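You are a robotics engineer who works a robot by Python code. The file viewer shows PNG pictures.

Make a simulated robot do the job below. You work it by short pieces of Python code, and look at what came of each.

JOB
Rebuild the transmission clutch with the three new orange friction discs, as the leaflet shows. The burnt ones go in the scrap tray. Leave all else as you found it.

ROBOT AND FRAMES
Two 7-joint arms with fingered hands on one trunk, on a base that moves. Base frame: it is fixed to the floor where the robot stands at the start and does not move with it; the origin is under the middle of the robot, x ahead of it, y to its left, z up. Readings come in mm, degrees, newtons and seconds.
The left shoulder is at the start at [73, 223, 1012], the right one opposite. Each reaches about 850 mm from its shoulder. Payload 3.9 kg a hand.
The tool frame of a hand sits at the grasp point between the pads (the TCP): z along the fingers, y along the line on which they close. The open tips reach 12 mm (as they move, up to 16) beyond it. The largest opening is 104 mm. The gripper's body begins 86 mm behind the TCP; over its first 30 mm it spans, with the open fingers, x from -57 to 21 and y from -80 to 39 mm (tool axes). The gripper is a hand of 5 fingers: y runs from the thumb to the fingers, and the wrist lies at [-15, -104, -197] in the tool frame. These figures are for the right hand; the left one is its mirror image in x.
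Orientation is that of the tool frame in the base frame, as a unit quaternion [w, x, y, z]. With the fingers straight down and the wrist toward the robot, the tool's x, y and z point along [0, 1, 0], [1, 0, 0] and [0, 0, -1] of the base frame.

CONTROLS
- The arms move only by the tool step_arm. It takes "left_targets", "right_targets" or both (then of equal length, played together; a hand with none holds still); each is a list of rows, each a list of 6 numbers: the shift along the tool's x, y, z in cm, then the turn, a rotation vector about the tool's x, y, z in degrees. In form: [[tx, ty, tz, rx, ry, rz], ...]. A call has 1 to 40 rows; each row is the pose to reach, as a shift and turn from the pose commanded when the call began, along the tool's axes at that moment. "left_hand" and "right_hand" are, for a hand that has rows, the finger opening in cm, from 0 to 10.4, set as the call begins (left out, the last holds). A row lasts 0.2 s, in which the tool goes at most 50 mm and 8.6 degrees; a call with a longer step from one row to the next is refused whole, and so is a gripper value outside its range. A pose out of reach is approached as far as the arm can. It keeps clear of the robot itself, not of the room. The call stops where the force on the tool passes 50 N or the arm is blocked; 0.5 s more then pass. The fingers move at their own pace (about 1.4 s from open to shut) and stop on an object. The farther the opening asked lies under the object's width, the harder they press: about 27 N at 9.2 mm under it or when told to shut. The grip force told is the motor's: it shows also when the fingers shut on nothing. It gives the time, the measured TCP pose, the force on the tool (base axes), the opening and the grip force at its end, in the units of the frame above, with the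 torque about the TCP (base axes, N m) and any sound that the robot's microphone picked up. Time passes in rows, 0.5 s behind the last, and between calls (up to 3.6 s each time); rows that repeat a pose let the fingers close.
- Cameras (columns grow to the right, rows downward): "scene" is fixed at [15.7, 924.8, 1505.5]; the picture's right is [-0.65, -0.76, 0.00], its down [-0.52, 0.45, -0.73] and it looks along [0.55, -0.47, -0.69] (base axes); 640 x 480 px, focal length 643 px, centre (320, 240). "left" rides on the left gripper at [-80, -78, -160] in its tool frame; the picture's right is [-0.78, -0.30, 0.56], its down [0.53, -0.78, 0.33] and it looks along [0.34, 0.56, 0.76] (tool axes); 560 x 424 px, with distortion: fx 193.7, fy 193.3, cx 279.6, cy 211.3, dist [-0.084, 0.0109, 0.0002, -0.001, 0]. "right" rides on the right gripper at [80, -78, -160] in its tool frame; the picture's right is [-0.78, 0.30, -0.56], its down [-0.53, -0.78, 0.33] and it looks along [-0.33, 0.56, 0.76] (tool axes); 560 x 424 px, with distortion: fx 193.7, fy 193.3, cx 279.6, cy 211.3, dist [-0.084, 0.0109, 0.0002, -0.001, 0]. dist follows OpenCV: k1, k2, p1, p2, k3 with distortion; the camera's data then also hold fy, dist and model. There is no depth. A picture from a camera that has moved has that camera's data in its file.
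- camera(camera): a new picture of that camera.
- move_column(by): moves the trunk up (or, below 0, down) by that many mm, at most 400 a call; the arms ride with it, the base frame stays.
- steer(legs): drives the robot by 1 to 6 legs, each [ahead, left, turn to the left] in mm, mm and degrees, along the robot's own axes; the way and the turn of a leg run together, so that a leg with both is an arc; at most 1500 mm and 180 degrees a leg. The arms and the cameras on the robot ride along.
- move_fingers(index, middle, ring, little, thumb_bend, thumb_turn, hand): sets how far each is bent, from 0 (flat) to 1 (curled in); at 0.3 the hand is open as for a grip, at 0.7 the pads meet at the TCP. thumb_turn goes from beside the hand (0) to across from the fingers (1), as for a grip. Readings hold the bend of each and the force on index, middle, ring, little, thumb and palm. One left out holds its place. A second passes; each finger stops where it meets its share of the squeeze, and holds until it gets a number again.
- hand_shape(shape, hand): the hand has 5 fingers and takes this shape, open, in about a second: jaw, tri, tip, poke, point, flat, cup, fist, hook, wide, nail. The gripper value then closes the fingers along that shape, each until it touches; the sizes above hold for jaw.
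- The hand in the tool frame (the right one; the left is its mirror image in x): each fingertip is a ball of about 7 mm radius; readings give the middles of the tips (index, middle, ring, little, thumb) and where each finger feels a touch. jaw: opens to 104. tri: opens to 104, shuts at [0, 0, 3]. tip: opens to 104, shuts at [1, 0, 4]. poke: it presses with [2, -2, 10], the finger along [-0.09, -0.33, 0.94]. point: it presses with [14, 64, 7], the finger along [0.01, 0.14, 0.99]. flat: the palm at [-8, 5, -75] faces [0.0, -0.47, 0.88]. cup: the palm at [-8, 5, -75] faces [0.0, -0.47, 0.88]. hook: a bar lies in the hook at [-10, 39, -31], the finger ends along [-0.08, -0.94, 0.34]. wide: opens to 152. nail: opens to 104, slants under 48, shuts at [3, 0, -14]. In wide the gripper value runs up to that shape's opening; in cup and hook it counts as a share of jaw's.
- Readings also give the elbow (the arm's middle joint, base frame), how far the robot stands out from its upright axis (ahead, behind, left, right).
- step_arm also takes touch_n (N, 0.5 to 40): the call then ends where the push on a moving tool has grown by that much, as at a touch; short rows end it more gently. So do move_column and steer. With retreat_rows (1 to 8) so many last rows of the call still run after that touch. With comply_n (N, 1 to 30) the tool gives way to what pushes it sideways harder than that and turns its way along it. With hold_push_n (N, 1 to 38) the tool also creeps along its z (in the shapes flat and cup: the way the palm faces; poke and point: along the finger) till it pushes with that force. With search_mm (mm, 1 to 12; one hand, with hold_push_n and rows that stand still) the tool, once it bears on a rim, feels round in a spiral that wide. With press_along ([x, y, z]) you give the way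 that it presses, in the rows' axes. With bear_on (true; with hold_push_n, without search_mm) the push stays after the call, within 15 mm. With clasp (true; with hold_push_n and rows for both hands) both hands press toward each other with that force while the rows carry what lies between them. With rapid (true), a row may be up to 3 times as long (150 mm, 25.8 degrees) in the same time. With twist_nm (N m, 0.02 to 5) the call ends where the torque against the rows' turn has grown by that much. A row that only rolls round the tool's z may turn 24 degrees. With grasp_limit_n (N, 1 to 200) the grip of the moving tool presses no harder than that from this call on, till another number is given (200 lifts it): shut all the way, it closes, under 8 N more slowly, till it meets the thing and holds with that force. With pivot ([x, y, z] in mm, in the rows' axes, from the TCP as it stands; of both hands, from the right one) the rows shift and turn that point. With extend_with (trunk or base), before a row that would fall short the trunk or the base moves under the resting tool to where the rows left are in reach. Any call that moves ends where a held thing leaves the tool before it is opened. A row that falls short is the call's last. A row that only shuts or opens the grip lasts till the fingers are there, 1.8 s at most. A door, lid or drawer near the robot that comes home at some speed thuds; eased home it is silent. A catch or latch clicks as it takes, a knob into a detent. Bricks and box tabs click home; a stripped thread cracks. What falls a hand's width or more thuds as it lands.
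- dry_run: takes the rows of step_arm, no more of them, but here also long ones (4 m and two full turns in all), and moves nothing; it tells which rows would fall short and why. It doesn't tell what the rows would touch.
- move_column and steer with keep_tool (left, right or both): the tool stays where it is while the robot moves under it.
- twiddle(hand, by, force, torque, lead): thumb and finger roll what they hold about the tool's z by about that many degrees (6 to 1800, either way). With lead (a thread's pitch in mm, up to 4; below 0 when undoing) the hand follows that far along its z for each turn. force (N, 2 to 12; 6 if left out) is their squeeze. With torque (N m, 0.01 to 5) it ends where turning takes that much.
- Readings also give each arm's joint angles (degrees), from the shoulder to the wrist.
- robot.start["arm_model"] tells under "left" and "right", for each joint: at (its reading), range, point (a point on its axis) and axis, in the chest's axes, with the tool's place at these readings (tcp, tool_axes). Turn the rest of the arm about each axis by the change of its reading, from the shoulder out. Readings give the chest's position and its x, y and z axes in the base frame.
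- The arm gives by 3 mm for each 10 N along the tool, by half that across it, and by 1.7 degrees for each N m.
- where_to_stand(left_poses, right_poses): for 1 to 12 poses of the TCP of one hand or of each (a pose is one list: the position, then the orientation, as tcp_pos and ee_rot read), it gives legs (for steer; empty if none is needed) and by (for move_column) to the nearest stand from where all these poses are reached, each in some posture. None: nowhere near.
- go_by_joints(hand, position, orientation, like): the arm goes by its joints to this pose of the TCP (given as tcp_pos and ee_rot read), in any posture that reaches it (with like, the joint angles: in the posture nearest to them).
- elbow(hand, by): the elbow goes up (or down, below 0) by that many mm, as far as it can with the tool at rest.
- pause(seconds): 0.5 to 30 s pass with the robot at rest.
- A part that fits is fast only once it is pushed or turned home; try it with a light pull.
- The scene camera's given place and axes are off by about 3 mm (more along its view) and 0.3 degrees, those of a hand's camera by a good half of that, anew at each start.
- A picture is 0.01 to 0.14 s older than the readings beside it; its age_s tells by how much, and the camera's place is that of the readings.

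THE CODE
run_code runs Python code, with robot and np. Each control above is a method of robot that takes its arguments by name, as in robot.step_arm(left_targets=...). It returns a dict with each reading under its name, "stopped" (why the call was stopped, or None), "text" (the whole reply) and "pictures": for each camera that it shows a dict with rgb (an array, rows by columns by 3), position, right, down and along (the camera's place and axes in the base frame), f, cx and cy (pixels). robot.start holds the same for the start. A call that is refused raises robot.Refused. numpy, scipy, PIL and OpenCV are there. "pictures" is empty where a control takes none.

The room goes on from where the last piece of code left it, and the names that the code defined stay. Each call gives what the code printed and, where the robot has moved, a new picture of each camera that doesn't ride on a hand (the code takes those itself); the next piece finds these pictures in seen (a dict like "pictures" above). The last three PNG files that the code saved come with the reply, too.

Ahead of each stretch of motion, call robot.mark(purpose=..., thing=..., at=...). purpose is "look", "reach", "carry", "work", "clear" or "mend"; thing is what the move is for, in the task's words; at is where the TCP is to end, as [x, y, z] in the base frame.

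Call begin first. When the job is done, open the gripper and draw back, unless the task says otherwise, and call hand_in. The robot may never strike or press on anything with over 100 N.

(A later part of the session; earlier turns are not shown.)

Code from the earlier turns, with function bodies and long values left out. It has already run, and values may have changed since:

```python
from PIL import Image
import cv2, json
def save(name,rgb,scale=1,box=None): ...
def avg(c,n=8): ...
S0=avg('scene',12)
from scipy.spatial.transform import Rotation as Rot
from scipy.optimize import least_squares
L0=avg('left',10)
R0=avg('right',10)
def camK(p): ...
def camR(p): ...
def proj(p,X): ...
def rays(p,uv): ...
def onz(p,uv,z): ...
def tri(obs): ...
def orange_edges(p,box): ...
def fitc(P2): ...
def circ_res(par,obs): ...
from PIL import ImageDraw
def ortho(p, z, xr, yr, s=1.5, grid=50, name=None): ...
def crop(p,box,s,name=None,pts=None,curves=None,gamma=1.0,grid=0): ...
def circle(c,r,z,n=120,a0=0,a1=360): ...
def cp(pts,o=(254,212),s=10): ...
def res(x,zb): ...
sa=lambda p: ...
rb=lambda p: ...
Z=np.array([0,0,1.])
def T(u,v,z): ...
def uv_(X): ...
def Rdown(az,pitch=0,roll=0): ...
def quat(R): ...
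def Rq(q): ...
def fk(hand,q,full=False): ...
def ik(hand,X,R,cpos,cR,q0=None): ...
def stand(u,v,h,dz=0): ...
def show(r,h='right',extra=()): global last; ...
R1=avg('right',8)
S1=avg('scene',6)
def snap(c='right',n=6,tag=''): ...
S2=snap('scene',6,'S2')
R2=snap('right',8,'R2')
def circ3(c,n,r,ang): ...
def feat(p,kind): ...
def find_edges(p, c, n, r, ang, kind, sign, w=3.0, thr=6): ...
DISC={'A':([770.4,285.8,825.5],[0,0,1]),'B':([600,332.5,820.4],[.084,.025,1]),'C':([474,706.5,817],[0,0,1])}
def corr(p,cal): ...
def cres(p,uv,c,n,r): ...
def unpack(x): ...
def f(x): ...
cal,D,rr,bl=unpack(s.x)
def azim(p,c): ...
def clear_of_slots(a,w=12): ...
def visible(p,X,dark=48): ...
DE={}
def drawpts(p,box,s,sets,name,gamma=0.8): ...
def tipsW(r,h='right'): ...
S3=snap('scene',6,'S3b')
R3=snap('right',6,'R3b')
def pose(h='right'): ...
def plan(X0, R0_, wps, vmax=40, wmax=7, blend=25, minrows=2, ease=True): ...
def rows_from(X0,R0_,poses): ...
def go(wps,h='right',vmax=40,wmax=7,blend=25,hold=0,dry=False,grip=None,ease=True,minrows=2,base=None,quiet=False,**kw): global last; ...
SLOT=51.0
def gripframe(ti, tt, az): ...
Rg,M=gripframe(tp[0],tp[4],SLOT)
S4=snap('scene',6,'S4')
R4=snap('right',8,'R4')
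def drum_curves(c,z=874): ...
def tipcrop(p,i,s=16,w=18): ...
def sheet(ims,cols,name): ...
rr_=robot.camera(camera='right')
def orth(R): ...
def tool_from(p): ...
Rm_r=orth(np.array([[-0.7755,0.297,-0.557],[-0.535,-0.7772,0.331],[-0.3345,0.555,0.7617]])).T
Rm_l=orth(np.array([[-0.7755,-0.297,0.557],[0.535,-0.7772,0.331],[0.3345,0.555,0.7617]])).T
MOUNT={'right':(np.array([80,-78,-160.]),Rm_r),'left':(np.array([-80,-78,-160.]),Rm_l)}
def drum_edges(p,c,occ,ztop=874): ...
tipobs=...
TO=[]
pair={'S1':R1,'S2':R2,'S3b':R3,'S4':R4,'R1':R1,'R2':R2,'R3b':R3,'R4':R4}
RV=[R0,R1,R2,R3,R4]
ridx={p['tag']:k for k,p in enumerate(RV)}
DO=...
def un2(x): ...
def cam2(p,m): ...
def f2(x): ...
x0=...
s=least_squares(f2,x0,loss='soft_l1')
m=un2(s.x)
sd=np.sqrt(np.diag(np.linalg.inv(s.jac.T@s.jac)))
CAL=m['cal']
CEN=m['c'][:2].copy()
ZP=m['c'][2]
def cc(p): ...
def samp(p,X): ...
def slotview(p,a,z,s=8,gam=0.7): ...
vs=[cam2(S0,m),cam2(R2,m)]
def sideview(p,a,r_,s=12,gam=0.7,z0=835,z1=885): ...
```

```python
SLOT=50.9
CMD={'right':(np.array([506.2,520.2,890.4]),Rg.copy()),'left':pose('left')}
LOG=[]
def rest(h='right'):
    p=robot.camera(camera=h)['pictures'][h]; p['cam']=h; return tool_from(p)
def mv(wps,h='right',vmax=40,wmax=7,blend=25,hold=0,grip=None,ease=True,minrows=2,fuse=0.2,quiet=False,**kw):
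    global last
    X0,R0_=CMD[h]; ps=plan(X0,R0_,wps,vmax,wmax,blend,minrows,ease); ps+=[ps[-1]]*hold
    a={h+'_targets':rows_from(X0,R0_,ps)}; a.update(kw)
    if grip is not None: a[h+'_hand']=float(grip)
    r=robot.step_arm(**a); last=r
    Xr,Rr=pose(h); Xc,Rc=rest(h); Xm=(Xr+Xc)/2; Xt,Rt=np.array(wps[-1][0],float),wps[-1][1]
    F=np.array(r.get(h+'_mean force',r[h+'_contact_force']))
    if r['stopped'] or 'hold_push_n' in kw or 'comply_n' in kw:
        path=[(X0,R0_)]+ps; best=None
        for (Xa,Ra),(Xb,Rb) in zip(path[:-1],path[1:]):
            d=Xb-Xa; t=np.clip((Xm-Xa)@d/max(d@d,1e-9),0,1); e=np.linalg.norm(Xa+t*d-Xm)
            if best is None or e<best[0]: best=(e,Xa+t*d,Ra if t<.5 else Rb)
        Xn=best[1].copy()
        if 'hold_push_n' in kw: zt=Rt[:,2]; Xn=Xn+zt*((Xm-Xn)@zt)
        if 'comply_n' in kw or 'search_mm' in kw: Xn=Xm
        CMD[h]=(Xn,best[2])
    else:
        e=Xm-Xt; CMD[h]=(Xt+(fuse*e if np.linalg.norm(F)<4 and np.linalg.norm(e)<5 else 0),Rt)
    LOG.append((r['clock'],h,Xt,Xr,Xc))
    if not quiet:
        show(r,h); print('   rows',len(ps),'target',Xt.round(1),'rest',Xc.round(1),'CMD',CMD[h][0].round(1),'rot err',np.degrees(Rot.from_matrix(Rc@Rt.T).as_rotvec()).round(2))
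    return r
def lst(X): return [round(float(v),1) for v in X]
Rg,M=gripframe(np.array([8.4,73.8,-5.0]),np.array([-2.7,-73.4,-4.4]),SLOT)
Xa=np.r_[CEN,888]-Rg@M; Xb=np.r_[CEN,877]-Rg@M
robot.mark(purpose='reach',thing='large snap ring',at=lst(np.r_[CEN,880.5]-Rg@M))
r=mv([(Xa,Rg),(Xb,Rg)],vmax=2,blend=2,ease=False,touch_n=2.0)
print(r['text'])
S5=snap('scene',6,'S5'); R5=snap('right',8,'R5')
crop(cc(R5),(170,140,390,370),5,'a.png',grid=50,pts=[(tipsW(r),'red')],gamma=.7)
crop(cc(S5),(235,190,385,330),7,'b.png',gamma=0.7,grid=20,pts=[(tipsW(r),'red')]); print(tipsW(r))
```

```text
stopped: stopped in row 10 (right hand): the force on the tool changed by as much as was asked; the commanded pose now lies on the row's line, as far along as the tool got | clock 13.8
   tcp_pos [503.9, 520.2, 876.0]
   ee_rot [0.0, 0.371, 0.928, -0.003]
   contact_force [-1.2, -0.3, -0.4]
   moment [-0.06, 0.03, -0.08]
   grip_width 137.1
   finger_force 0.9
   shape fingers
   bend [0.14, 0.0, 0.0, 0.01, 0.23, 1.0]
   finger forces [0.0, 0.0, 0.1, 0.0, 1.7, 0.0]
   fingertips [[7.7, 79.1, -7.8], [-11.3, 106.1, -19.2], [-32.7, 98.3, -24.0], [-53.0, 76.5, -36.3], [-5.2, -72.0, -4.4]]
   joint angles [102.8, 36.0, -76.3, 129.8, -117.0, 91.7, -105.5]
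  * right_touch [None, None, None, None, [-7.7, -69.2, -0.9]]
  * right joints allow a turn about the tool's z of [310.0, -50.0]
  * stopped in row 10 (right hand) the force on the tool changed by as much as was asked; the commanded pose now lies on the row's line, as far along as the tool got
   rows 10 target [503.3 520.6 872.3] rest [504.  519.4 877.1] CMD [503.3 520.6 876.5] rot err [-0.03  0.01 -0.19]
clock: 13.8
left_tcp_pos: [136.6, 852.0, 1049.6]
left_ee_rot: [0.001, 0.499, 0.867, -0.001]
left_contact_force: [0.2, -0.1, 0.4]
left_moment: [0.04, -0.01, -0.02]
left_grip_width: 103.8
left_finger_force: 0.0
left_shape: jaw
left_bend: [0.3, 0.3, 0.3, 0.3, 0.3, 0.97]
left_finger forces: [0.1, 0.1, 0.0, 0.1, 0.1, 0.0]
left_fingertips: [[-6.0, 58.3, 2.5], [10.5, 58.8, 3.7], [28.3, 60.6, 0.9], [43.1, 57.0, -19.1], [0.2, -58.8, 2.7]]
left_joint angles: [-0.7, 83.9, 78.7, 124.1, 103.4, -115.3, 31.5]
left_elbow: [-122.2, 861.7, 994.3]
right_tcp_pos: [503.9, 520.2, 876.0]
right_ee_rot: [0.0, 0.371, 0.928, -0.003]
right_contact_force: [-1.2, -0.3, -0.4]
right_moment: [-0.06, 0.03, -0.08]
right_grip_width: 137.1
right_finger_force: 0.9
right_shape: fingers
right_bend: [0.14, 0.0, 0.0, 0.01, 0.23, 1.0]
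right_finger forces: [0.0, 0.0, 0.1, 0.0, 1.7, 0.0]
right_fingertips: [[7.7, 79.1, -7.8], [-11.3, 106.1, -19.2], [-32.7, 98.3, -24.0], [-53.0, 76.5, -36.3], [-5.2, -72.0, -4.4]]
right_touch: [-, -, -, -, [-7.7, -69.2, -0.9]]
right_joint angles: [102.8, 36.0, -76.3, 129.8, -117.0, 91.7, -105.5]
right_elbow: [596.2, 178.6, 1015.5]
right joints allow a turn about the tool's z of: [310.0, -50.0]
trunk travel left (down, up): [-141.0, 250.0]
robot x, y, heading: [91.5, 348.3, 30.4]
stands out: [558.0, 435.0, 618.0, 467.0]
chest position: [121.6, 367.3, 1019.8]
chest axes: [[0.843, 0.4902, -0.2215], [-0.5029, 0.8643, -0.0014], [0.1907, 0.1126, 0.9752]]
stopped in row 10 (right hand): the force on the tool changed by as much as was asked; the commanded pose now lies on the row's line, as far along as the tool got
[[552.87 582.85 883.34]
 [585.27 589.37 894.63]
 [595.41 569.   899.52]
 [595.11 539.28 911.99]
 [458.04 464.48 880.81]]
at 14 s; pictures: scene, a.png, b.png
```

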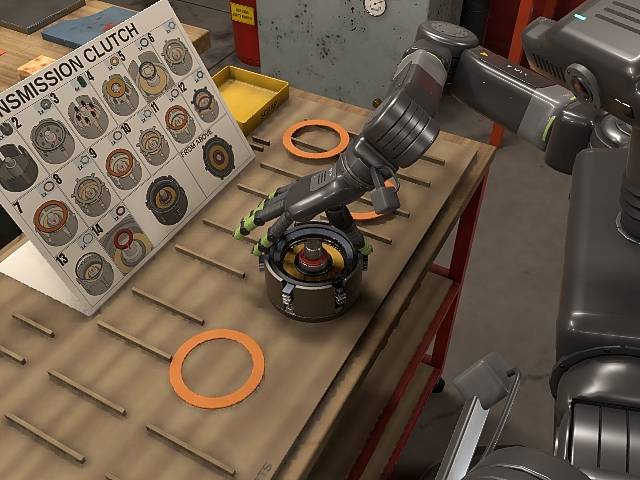

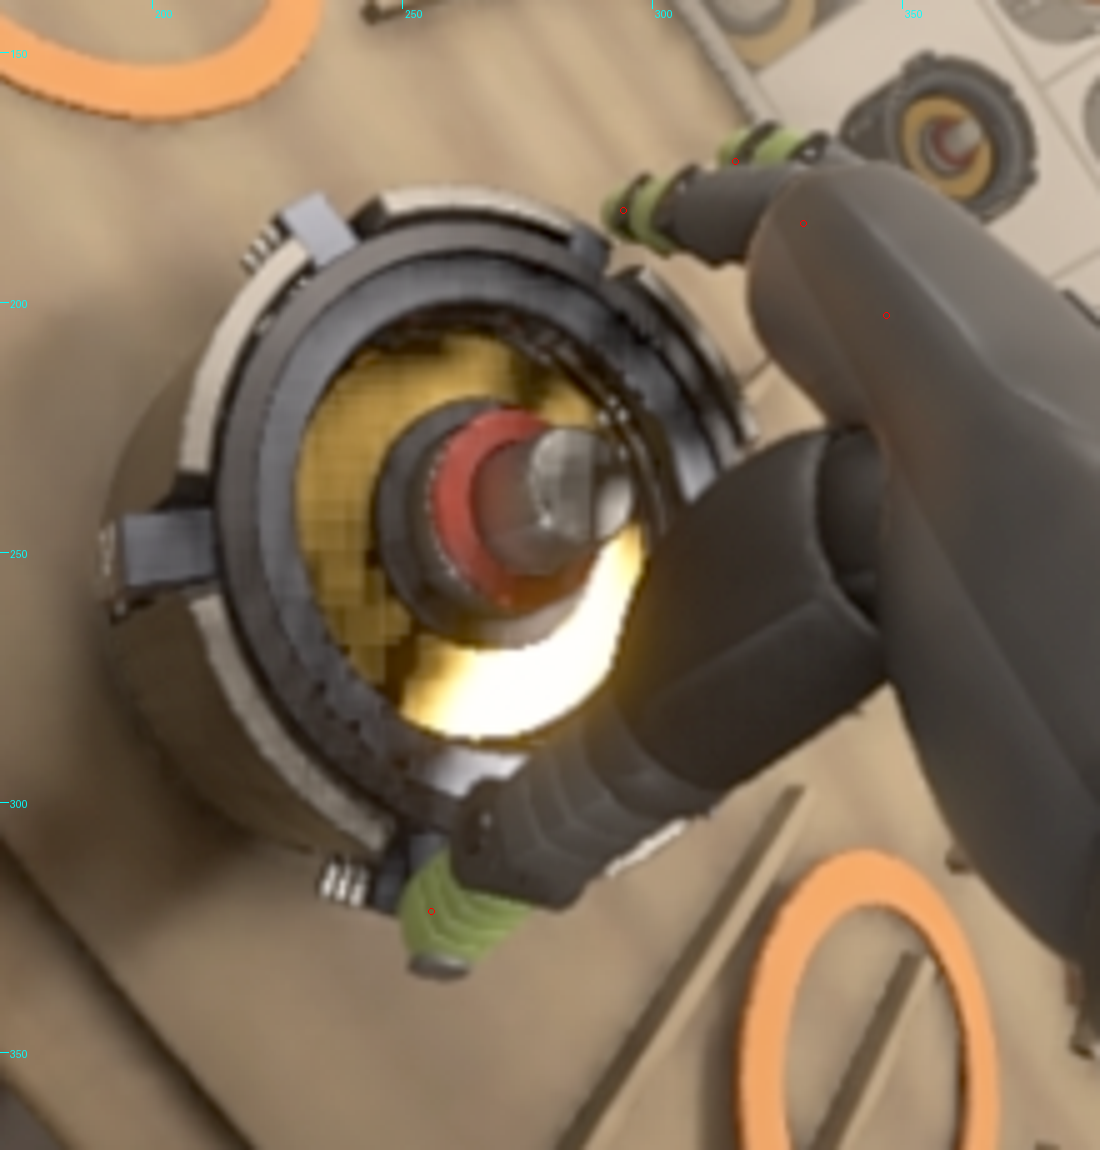

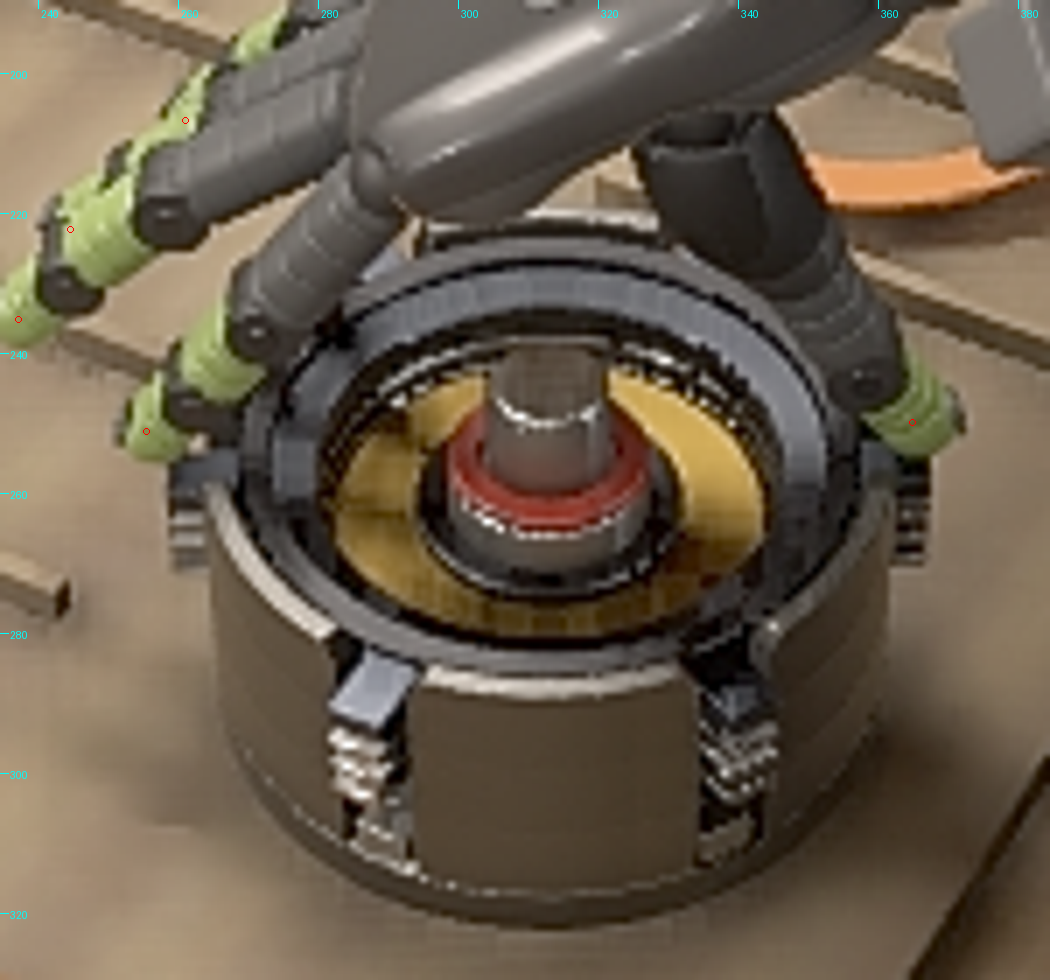

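```python
X,R=CMD['right']
Xn=X+R[:,0]*1.5; Xn[2]=879.0
robot.mark(purpose='reach',thing='large snap ring',at=lst(Xn))
r=mv([(Xn,R)],ease=False,minrows=1,grasp_limit_n=16)
r=robot.move_fingers(hand='right',index=0.4,thumb_bend=0.4); show(r); print(tipsW(r))
S6=snap('scene',6,'S6'); R6=snap('right',8,'R6')
crop(cc(R6),(170,140,390,370),5,'a.png',grid=50,pts=[(tipsW(r),'red')],gamma=.7)
crop(cc(S6),(235,190,385,330),7,'b.png',gamma=0.7,grid=20,pts=[(tipsW(r),'red')]);
```

```text
stopped: None | clock 14.5
   tcp_pos [502.1, 520.9, 878.6]
   ee_rot [0.0, 0.37, 0.929, -0.003]
   contact_force [-0.6, 0.1, 0.1]
   moment [0.0, 0.01, 0.01]
   grip_width 128.2
   finger_force 0.1
   shape fingers
   bend [0.2, 0.0, 0.0, 0.01, 0.24, 1.0]
   finger forces [0.1, 0.1, 0.0, 0.0, 0.0, 0.0]
   fingertips [[8.0, 74.3, -5.1], [-11.3, 106.1, -19.2], [-32.3, 100.5, -28.9], [-53.0, 76.5, -36.3], [-4.6, -69.0, -2.8]]
   joint angles [103.1, 35.6, -76.1, 129.7, -116.6, 91.9, -105.4]
  * right joints allow a turn about the tool's z of [310.0, -50.0]
   rows 1 target [502.2 521.6 879. ] rest [501.8 520.1 877.8] CMD [502.2 521.4 878.8] rot err [-0.01 -0.03 -0.08]
stopped: None | clock 15.6
   tcp_pos [501.1, 522.5, 881.4]
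   ee_rot [-0.001, 0.37, 0.929, -0.002]
   contact_force [-0.1, 0.8, 6.2]
   moment [-0.08, 0.07, 0.03]
   grip_width 108.4
   finger_force 3.3
   shape fingers
   bend [0.29, 0.0, 0.0, 0.01, 0.32, 1.0]
   finger forces [3.0, 0.0, 0.0, 0.0, 4.0, 0.0]
   fingertips [[6.0, 61.7, 1.6], [-11.3, 106.1, -19.2], [-33.2, 100.0, -26.3], [-53.0, 76.5, -36.3], [-1.4, -61.4, 0.4]]
   joint angles [103.3, 35.6, -75.8, 129.5, -116.2, 91.9, -105.6]
  * left_mean force [-0.12, 0.19, -0.03]
  * right_mean force [-0.29, -0.63, 3.85]
  * right_touch [[7.0, 60.3, 2.1], None, None, None, [-1.1, -59.9, 2.5]]
[[539.16 571.43 879.53]
 [582.31 591.84 900.12]
 [594.05 572.37 907.24]
 [592.3  541.72 917.34]
 [459.9  476.95 881.27]]
at 16 s; pictures: scene, a.png, b.png
```

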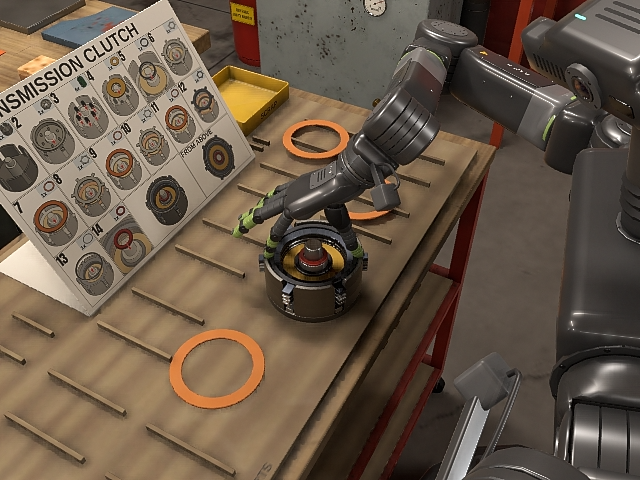

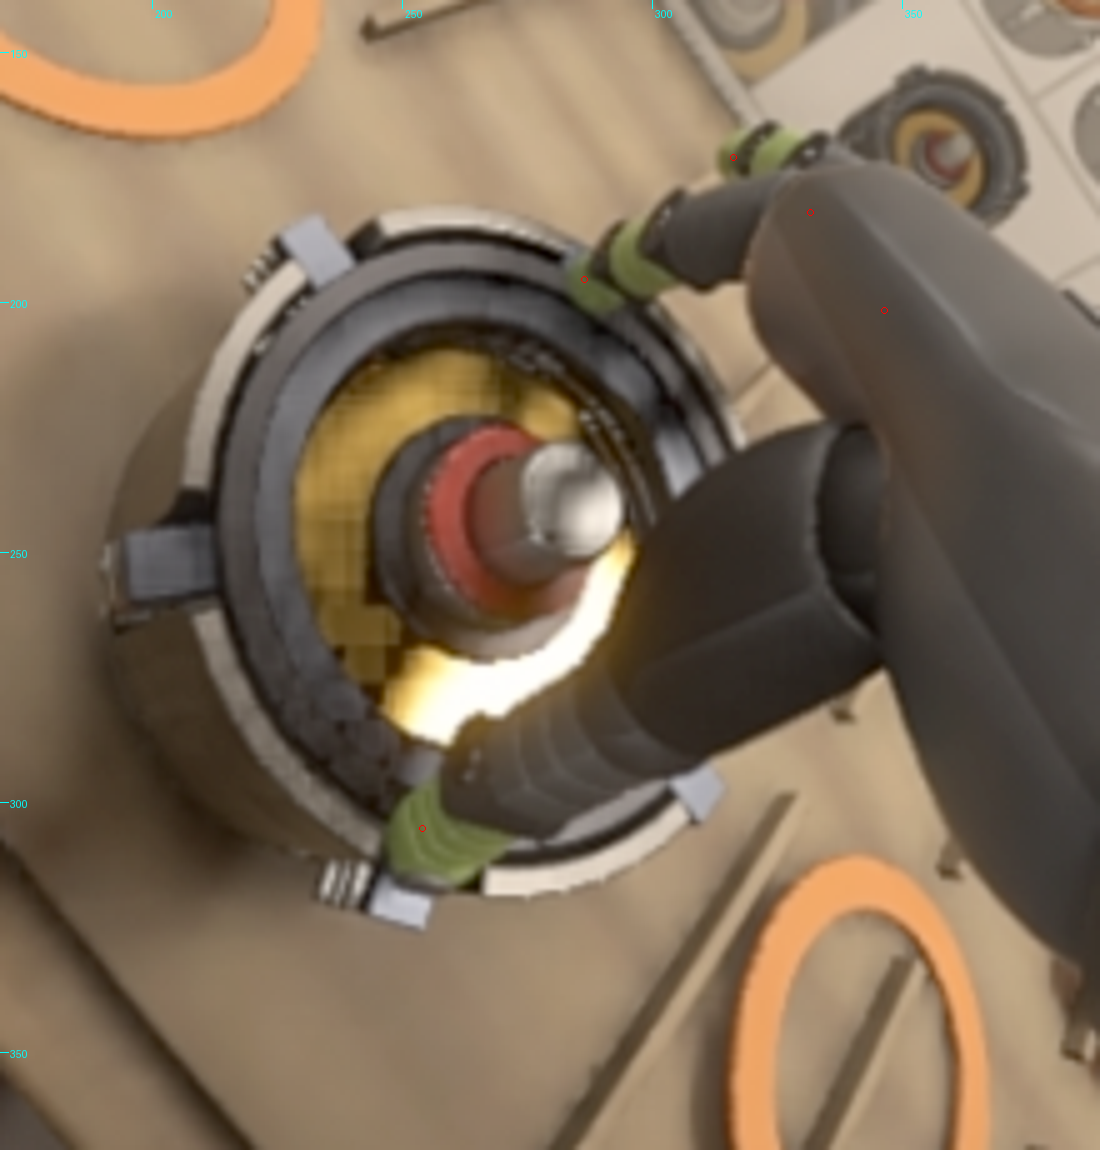

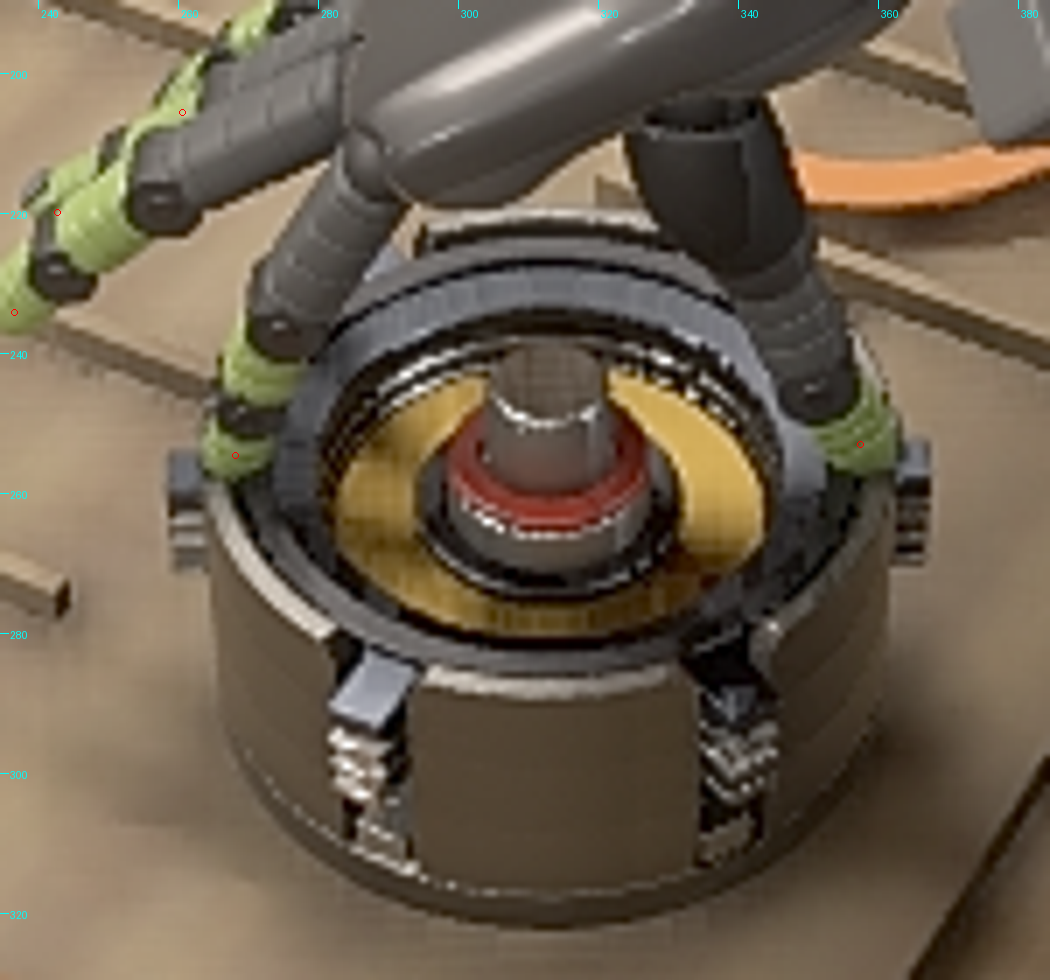

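```python
r=robot.pause(seconds=0.5); show(r); print(tipsW(r)); print(rest())
S7=snap('scene',8,'S7'); R7=snap('right',8,'R7')
ims=[]
for p in (S0,S4,S5,S7): ims.append(crop(p,(252,228,284,272),10,gamma=.6))
for p in (S0,S4,S5,S7): ims.append(crop(p,(342,228,374,272),10,gamma=.6))
sheet(ims,4,'a.png')
ims=[crop(p,(235,280,285,340),6,gamma=.6) for p in (R4,R5,R6,R7)]+[crop(p,(265,165,315,225),6,gamma=.6) for p in (R4,R5,R6,R7)]
sheet(ims,4,'b.png')
```

```text
stopped: None | clock 16.1
   tcp_pos [501.0, 522.4, 881.3]
   ee_rot [-0.001, 0.37, 0.929, -0.002]
   contact_force [0.0, 0.4, 6.3]
   moment [-0.09, 0.13, 0.02]
   grip_width 108.6
   finger_force 4.2
   shape fingers
   bend [0.29, 0.0, 0.0, 0.01, 0.26, 0.99]
   finger forces [3.1, 0.0, 0.0, 0.0, 4.3, 0.1]
   fingertips [[6.0, 61.7, 1.6], [-11.3, 106.1, -19.2], [-32.2, 99.2, -24.8], [-53.0, 76.5, -36.3], [-1.4, -61.4, 0.4]]
   joint angles [103.3, 35.6, -75.8, 129.5, -116.2, 91.9, -105.6]
  * left_mean force [0.0, 0.26, -0.25]
  * right_mean force [0.11, 0.31, 6.3]
  * right_touch [[5.2, 60.5, 1.8], None, None, None, [0.1, -60.4, 3.4]]
[[539.06 571.33 879.43]
 [582.21 591.74 900.02]
 [592.67 572.37 905.65]
 [592.2  541.62 917.24]
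 [459.8  476.85 881.17]]
(array([500.85, 520.41, 882.51]), array([[-0.73,  0.69, -0.  ],
       [ 0.69,  0.73, -0.  ],
       [ 0.  , -0.  , -1.  ]]))
at 16 s; pictures: scene, a.png, b.png
```

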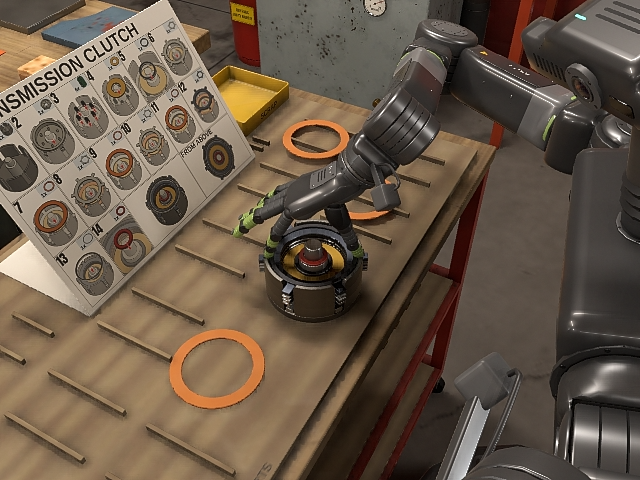

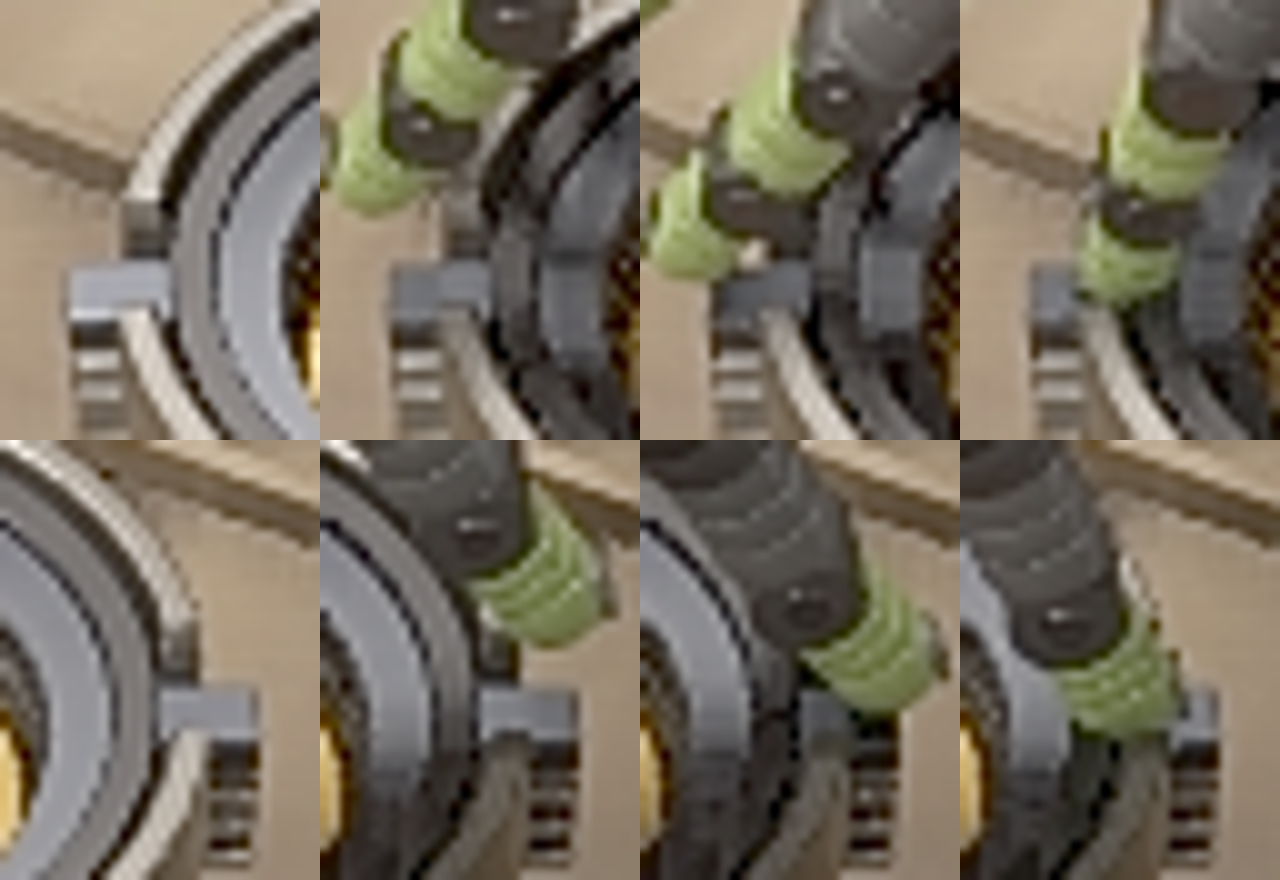

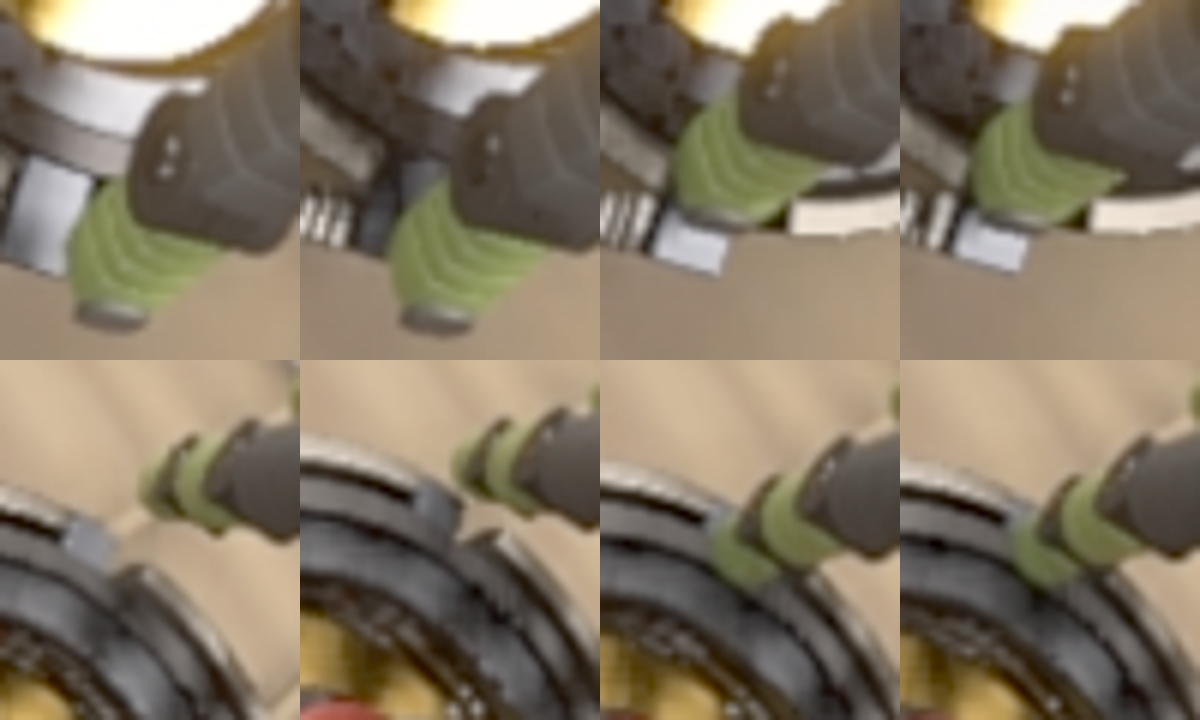

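```python
DE['R7']=drum_edges(cc(R7),CEN,[(-150,75)],ZP)
DE['R5']=drum_edges(cc(R5),CEN,[(-135,-5)],ZP)
for k in ('R4','R5','R7'): DE[k]['gold']=np.zeros((0,2))
RV=[R0,R1,R2,R3,R4,R5,R7]; ridx={p['tag']:k for k,p in enumerate(RV)}
for p in (R5,R7):
    for k in 'BC':
        c,n=m['D'][k]; q=cc(p); az=azim(p,c[:2]); A=np.arange(0,360,6.); rel=np.abs((A-az+180)%360-180)
        DO+=[(p,k,0,find_edges(q,c,n,61.5,A[rel>85],'orange',-1,3,12)),(p,k,1,find_edges(q,c,n,46,A[rel<85],'orange',1,3,12))]
def un2(x):
    return dict(cal={'scene':x[0:6],'right':x[6:12],'left':np.zeros(6)},D={'A':(x[12:15],[0,0,1]),'B':(x[15:18],[x[18],x[19],1]),'C':(x[20:23],[0,0,1])},rr=x[23:25],c=x[25:28],
      g=dict(gold=(x[28],x[29]),pin_far=(x[30],0),pin_near=(x[30],0),rimo=(x[31],x[33]),rimi=(x[32],x[33])),dv=x[34:55].reshape(7,3),short=x[55:57])
def f2(x,usetouch=True):
    m=un2(x); out=[]
    for p,k,i,uv in DO:
        if len(uv): out.append(cres(cam2(p,m),uv,*m['D'][k],m['rr'][i])/1.2)
    for p in (S0,R1,R2,R4,R5,R7):
        q=cam2(p,m)
        for k,(r_,dz) in m['g'].items():
            if len(DE[p['tag']][k]): out.append(cres(q,DE[p['tag']][k],m['c']+[0,0,dz],[0,0,1],r_)/1.5)
    for p,i,uv in TO:
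        h=pair[p['tag']]; X,R=tool_from(h); X=X+m['dv'][ridx[h['tag']]]
        t=np.array(h['read']['right_fingertips'][i]); ph=np.radians(15+(abs(t[1])-59)*0.9)
        t=t-m['short'][i//4]*np.array([0,np.sign(t[1])*np.sin(ph),np.cos(ph)])
        out.append((proj(cam2(p,m),X+R@t)[0]-uv)/1.0)
    for h in RV:
        out.append(m['dv'][ridx[h['tag']]]/0.8); out.append((tool_from(h)[0]+m['dv'][ridx[h['tag']]]-h['tcp'])/1.0)
    out.append(x[0:6]/[3,3,5,.3,.3,.3]); out.append(x[6:12]/[1.7,1.7,2.5,.18,.18,.18]); out.append((x[55:57]-3.5)/1.5)
    if usetouch: out.append([(tool_from(R7)[0][2]+m['dv'][6][2]-2.4-(m['c'][2]+4.5))/1.2])
    return np.concatenate(out)
x0=np.r_[np.zeros(12),DISC['A'][0],DISC['B'][0],.084,.025,DISC['C'][0],61,46,502,522,874,43,-13,46,68.5,64.3,7.5,np.zeros(21),3,3]
for ut in (False,True):
    s=least_squares(f2,x0,loss='soft_l1',args=(ut,)); m=un2(s.x); sd=np.sqrt(np.diag(np.linalg.inv(s.jac.T@s.jac)))
    for k,v in m.items(): print(k,v)
    print(sd[25:28],np.mean(s.fun**2))
```

```text
cal {'scene': array([-1.43, -2.86, -1.89,  0.29,  0.02, -0.01]), 'right': array([-0.02,  2.56, -1.86, -0.13,  0.13, -0.04]), 'left': array([0., 0., 0., 0., 0., 0.])}
D {'A': (array([769.43, 289.88, 825.26]), [0, 0, 1]), 'B': (array([598.  , 336.23, 820.59]), [np.float64(0.09135039348789765), np.float64(0.018738122383652255), 1]), 'C': (array([473.96, 709.21, 815.24]), [0, 0, 1])}
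rr [61.3  45.89]
c [501.39 522.83 874.01]
g {'gold': (np.float64(43.42647796755252), np.float64(-13.873998399245549)), 'pin_far': (np.float64(46.09690140218772), 0), 'pin_near': (np.float64(46.09690140218772), 0), 'rimo': (np.float64(68.57720695494427), np.float64(7.783843287274289)), 'rimi': (np.float64(64.18898437559648), np.float64(7.783843287274289))}
dv [[-0.39  1.42  0.84]
 [ 0.35  0.38  0.68]
 [-0.9   0.15 -1.08]
 [ 0.02  0.63 -0.54]
 [ 0.06 -0.59  0.18]
 [-1.31  0.08 -0.85]
 [ 0.34  0.92 -0.76]]
short [0.77 0.07]
[0.86 0.55 1.15] 0.08323925021794977
cal {'scene': array([-1.4 , -2.95, -1.87,  0.29,  0.02, -0.01]), 'right': array([ 0.06,  2.46, -2.13, -0.13,  0.13, -0.04]), 'left': array([0., 0., 0., 0., 0., 0.])}
D {'A': (array([769.25, 289.96, 825.61]), [0, 0, 1]), 'B': (array([597.87, 336.3 , 820.94]), [np.float64(0.09130513101625551), np.float64(0.018794119569299023), 1]), 'C': (array([473.84, 709.17, 815.6 ]), [0, 0, 1])}
rr [61.28 45.87]
c [501.26 522.87 874.38]
g {'gold': (np.float64(43.408497131457736), np.float64(-13.875179631855033)), 'pin_far': (np.float64(46.077075611596236), 0), 'pin_near': (np.float64(46.077075611596236), 0), 'rimo': (np.float64(68.54824363462744), np.float64(7.768578930637512)), 'rimi': (np.float64(64.16288158553934), np.float64(7.768578930637512))}
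dv [[-0.42  1.49  0.84]
 [ 0.36  0.35  0.67]
 [-0.91  0.11 -1.11]
 [ 0.02  0.61 -0.52]
 [ 0.07 -0.58  0.19]
 [-1.31  0.1  -0.84]
 [ 0.35  0.93 -0.76]]
short [0.97 0.16]
[0.83 0.55 0.94] 0.0833950016914174
at 16 s; pictures: none, as the robot has not moved
```

```python
CAL=m['cal']; CEN=m['c'][:2].copy(); ZP=m['c'][2]
X,R=CMD['right']
Xn=X.copy(); Xn[2]=873.5
robot.mark(purpose='mend',thing='large snap ring',at=lst(Xn))
r=robot.move_fingers(hand='right',index=0.22,thumb_bend=0.19); show(r)
r=mv([(Xn,R)],vmax=1.2,ease=False,touch_n=2.5); print(tipsW(r))
def look(tag,gam=.65):
    S=snap('scene',6,'S'+tag); Rr=snap('right',6,'R'+tag)
    crop(cc(Rr),(170,140,390,370),5,'a.png',grid=50,pts=[(tipsW(last),'red')],gamma=gam)
    crop(cc(S),(235,190,385,330),7,'b.png',gamma=gam,grid=20,pts=[(tipsW(last),'red')]); return S,Rr
S8,R8=look('8')
```

```text
stopped: None | clock 17.3
   tcp_pos [501.5, 522.0, 878.4]
   ee_rot [0.0, 0.37, 0.929, -0.003]
   contact_force [-0.8, -0.4, 1.8]
   moment [-0.07, 0.05, -0.04]
   grip_width 122.5
   finger_force 0.6
   shape fingers
   bend [0.22, 0.0, 0.0, 0.01, 0.24, 1.0]
   finger forces [0.1, 0.1, 0.0, 0.1, 0.9, 0.0]
   fingertips [[7.6, 70.1, -2.1], [-11.3, 106.1, -19.2], [-33.7, 99.5, -25.9], [-53.0, 76.5, -36.3], [-4.2, -66.6, -2.1]]
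   joint angles [103.1, 35.6, -76.0, 129.7, -116.5, 92.0, -105.4]
  * left_mean force [0.16, 0.25, 0.1]
  * right_mean force [0.11, 0.22, 1.28]
  * right_touch [None, None, None, None, [-5.4, -65.9, 5.0]]
stopped: stopped in row 4 (right hand): the force on the tool changed by as much as was asked; the commanded pose now lies on the row's line, as far along as the tool got | clock 18.6
   tcp_pos [501.9, 522.9, 877.3]
   ee_rot [0.0, 0.37, 0.929, -0.003]
   contact_force [-0.1, 1.4, 2.0]
   moment [0.0, 0.02, -0.03]
   grip_width 126.5
   finger_force 0.8
   shape fingers
   bend [0.2, 0.0, 0.0, 0.01, 0.21, 1.0]
   finger forces [0.4, 0.0, 0.1, 0.0, 1.0, 0.1]
   fingertips [[7.7, 71.9, -3.0], [-11.3, 106.1, -19.2], [-33.7, 99.5, -25.9], [-53.0, 76.5, -36.3], [-4.4, -69.1, -3.4]]
   joint angles [103.0, 35.5, -76.2, 129.6, -116.8, 91.8, -105.4]
  * right_touch [[7.5, 71.9, 3.2], None, None, None, [-4.7, -68.7, 3.6]]
  * right joints allow a turn about the tool's z of [310.0, -50.0]
  * stopped in row 4 (right hand) the force on the tool changed by as much as was asked; the commanded pose now lies on the row's line, as far along as the tool got
   rows 5 target [502.2 521.4 873.5] rest [502.3 521.5 877.5] CMD [502.2 521.4 877.4] rot err [ 0.04  0.04 -0.01]
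[[545.75 580.42 879.88]
 [583.09 592.28 895.93]
 [594.84 572.13 902.72]
 [593.06 542.22 913.29]
 [457.6  469.72 881.09]]
at 19 s; pictures: scene, a.png, b.png
```

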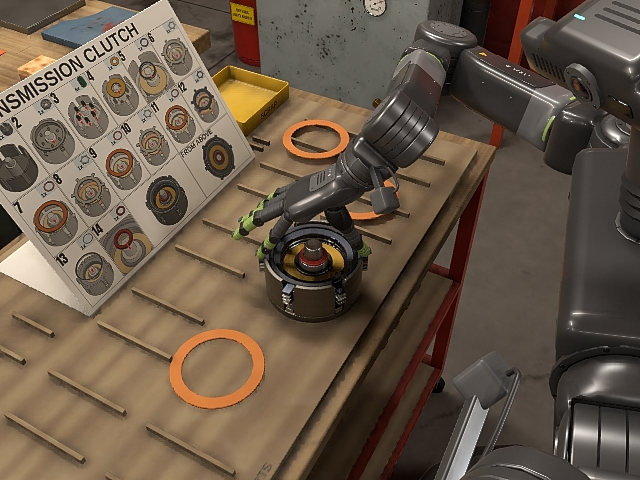

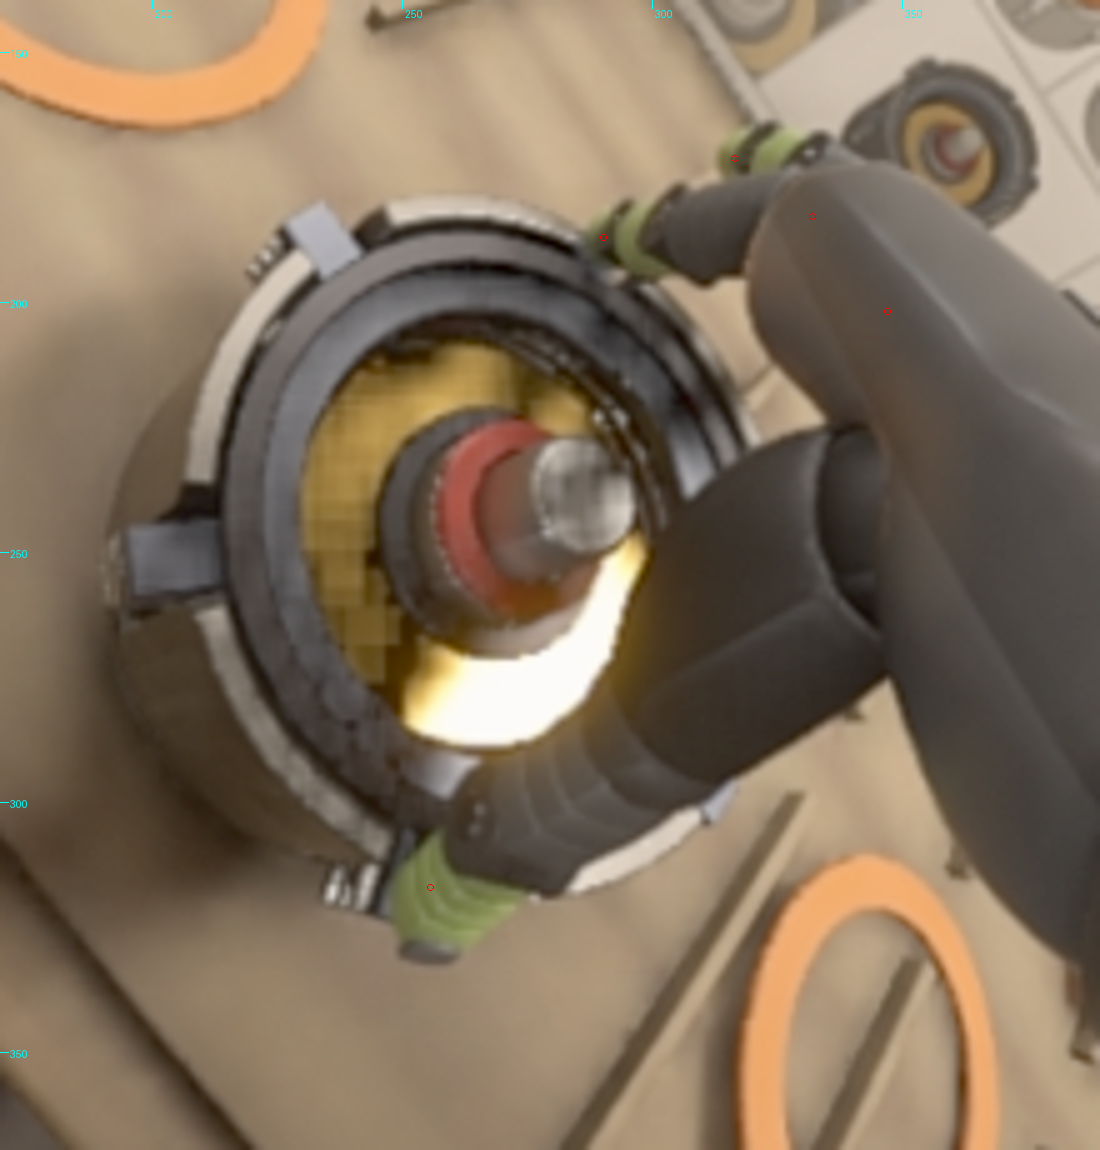

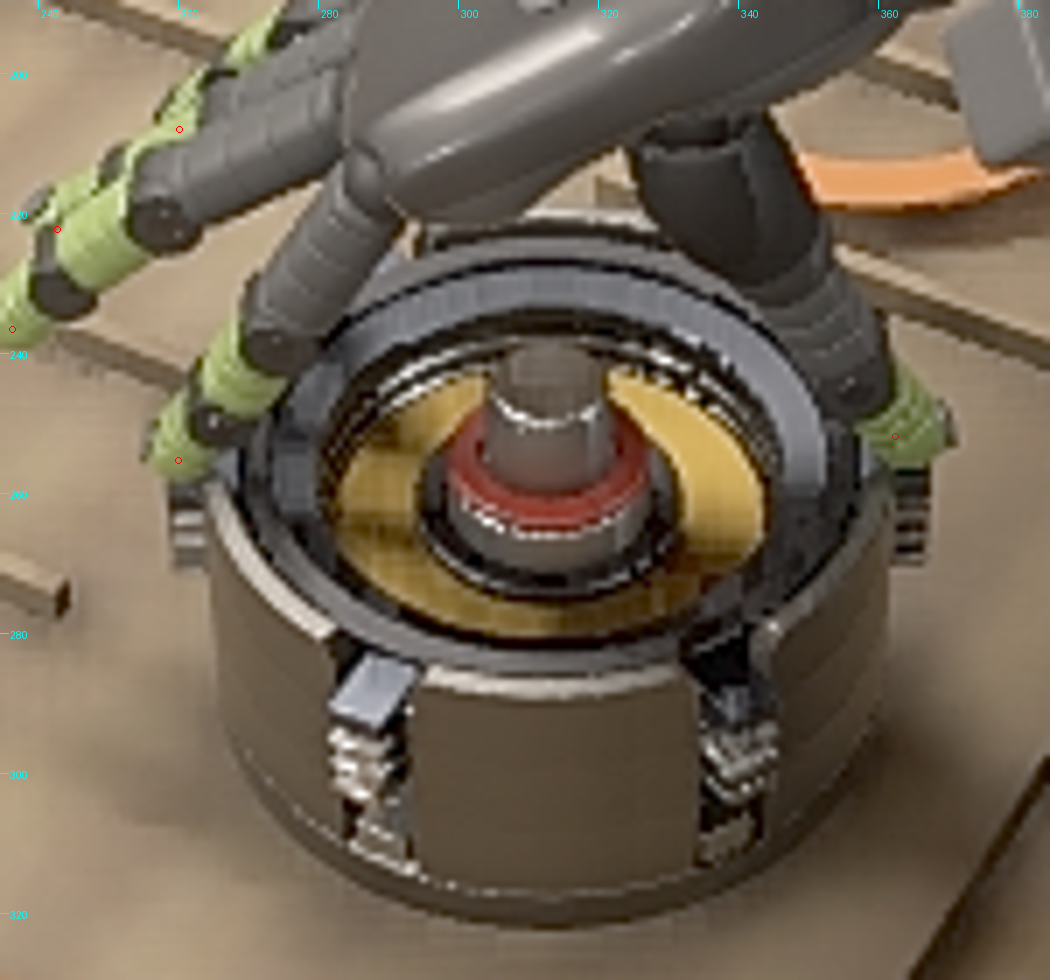

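```python
robot.mark(purpose='work',thing='large snap ring',at=lst(CMD['right'][0]))
r=robot.move_fingers(hand='right',index=0.34,thumb_bend=0.33); show(r); print(tipsW(r))
```

```text
stopped: None | clock 19.7
   tcp_pos [500.4, 521.9, 878.8]
   ee_rot [0.0, 0.37, 0.929, -0.002]
   contact_force [0.1, -1.2, 5.1]
   moment [-0.01, 0.0, 0.0]
   grip_width 116.5
   finger_force 6.4
   shape fingers
   bend [0.24, 0.0, 0.0, 0.01, 0.2, 1.0]
   finger forces [5.6, 0.0, 0.1, 0.1, 7.3, 0.1]
   fingertips [[7.0, 66.1, 0.7], [-11.3, 106.1, -19.2], [-32.8, 100.4, -26.7], [-53.0, 76.5, -36.3], [-4.2, -63.7, -0.8]]
   joint angles [103.2, 35.4, -76.0, 129.6, -116.6, 92.0, -105.3]
  * left_mean force [0.16, -0.15, -0.21]
  * right_mean force [-0.87, -1.42, 3.85]
  * right_touch [[6.6, 62.4, 1.3], None, None, None, [-2.6, -60.0, 1.1]]
[[540.76 574.71 877.84]
 [581.58 591.25 897.62]
 [593.28 572.36 905.18]
 [591.54 541.15 914.89]
 [459.66 472.76 879.84]]
at 20 s; pictures: scene
```

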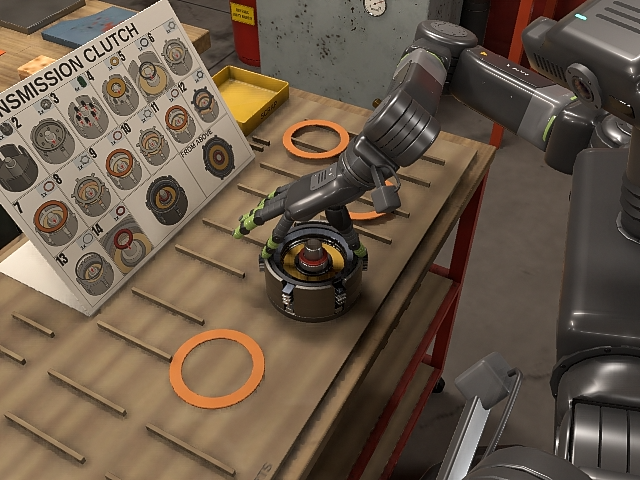

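```python
X,R=CMD['right']
robot.mark(purpose='work',thing='large snap ring',at=lst(X+[0,0,6]))
r=mv([(X+[0,0,6],R)],vmax=1.5,ease=False,hold=2,fuse=0); print(tipsW(r))
S9,R9=look('9')
```

```text
stopped: None | clock 20.9
   tcp_pos [501.3, 520.4, 884.0]
   ee_rot [-0.001, 0.371, 0.929, -0.004]
   contact_force [0.0, 1.0, 3.7]
   moment [-0.04, 0.03, 0.03]
   grip_width 105.5
   finger_force 2.4
   shape fingers
   bend [0.27, 0.0, 0.0, 0.01, 0.32, 1.0]
   finger forces [2.3, 0.0, 0.1, 0.0, 2.5, 0.1]
   fingertips [[7.0, 62.3, 0.9], [-11.3, 106.1, -19.2], [-32.8, 100.4, -26.7], [-53.0, 76.5, -36.3], [-2.9, -58.4, 2.6]]
   joint angles [103.6, 35.5, -75.5, 129.4, -115.7, 92.2, -105.7]
  * left_mean force [-0.45, 0.28, 0.15]
  * right_mean force [-0.08, 0.5, 4.22]
  * right_touch [[5.1, 61.3, 4.4], None, None, None, [-3.0, -58.4, 5.2]]
  * right joints allow a turn about the tool's z of [310.0, -50.0]
   rows 6 target [502.2 521.4 883.4] rest [503.1 521.7 884.1] CMD [502.2 521.4 883.4] rot err [-0.05  0.08 -0.13]
[[539.14 570.38 882.58]
 [582.67 589.65 902.35]
 [594.36 570.76 909.92]
 [592.59 539.59 919.73]
 [463.16 476.05 881.88]]
at 21 s; pictures: scene, a.png, b.png
```

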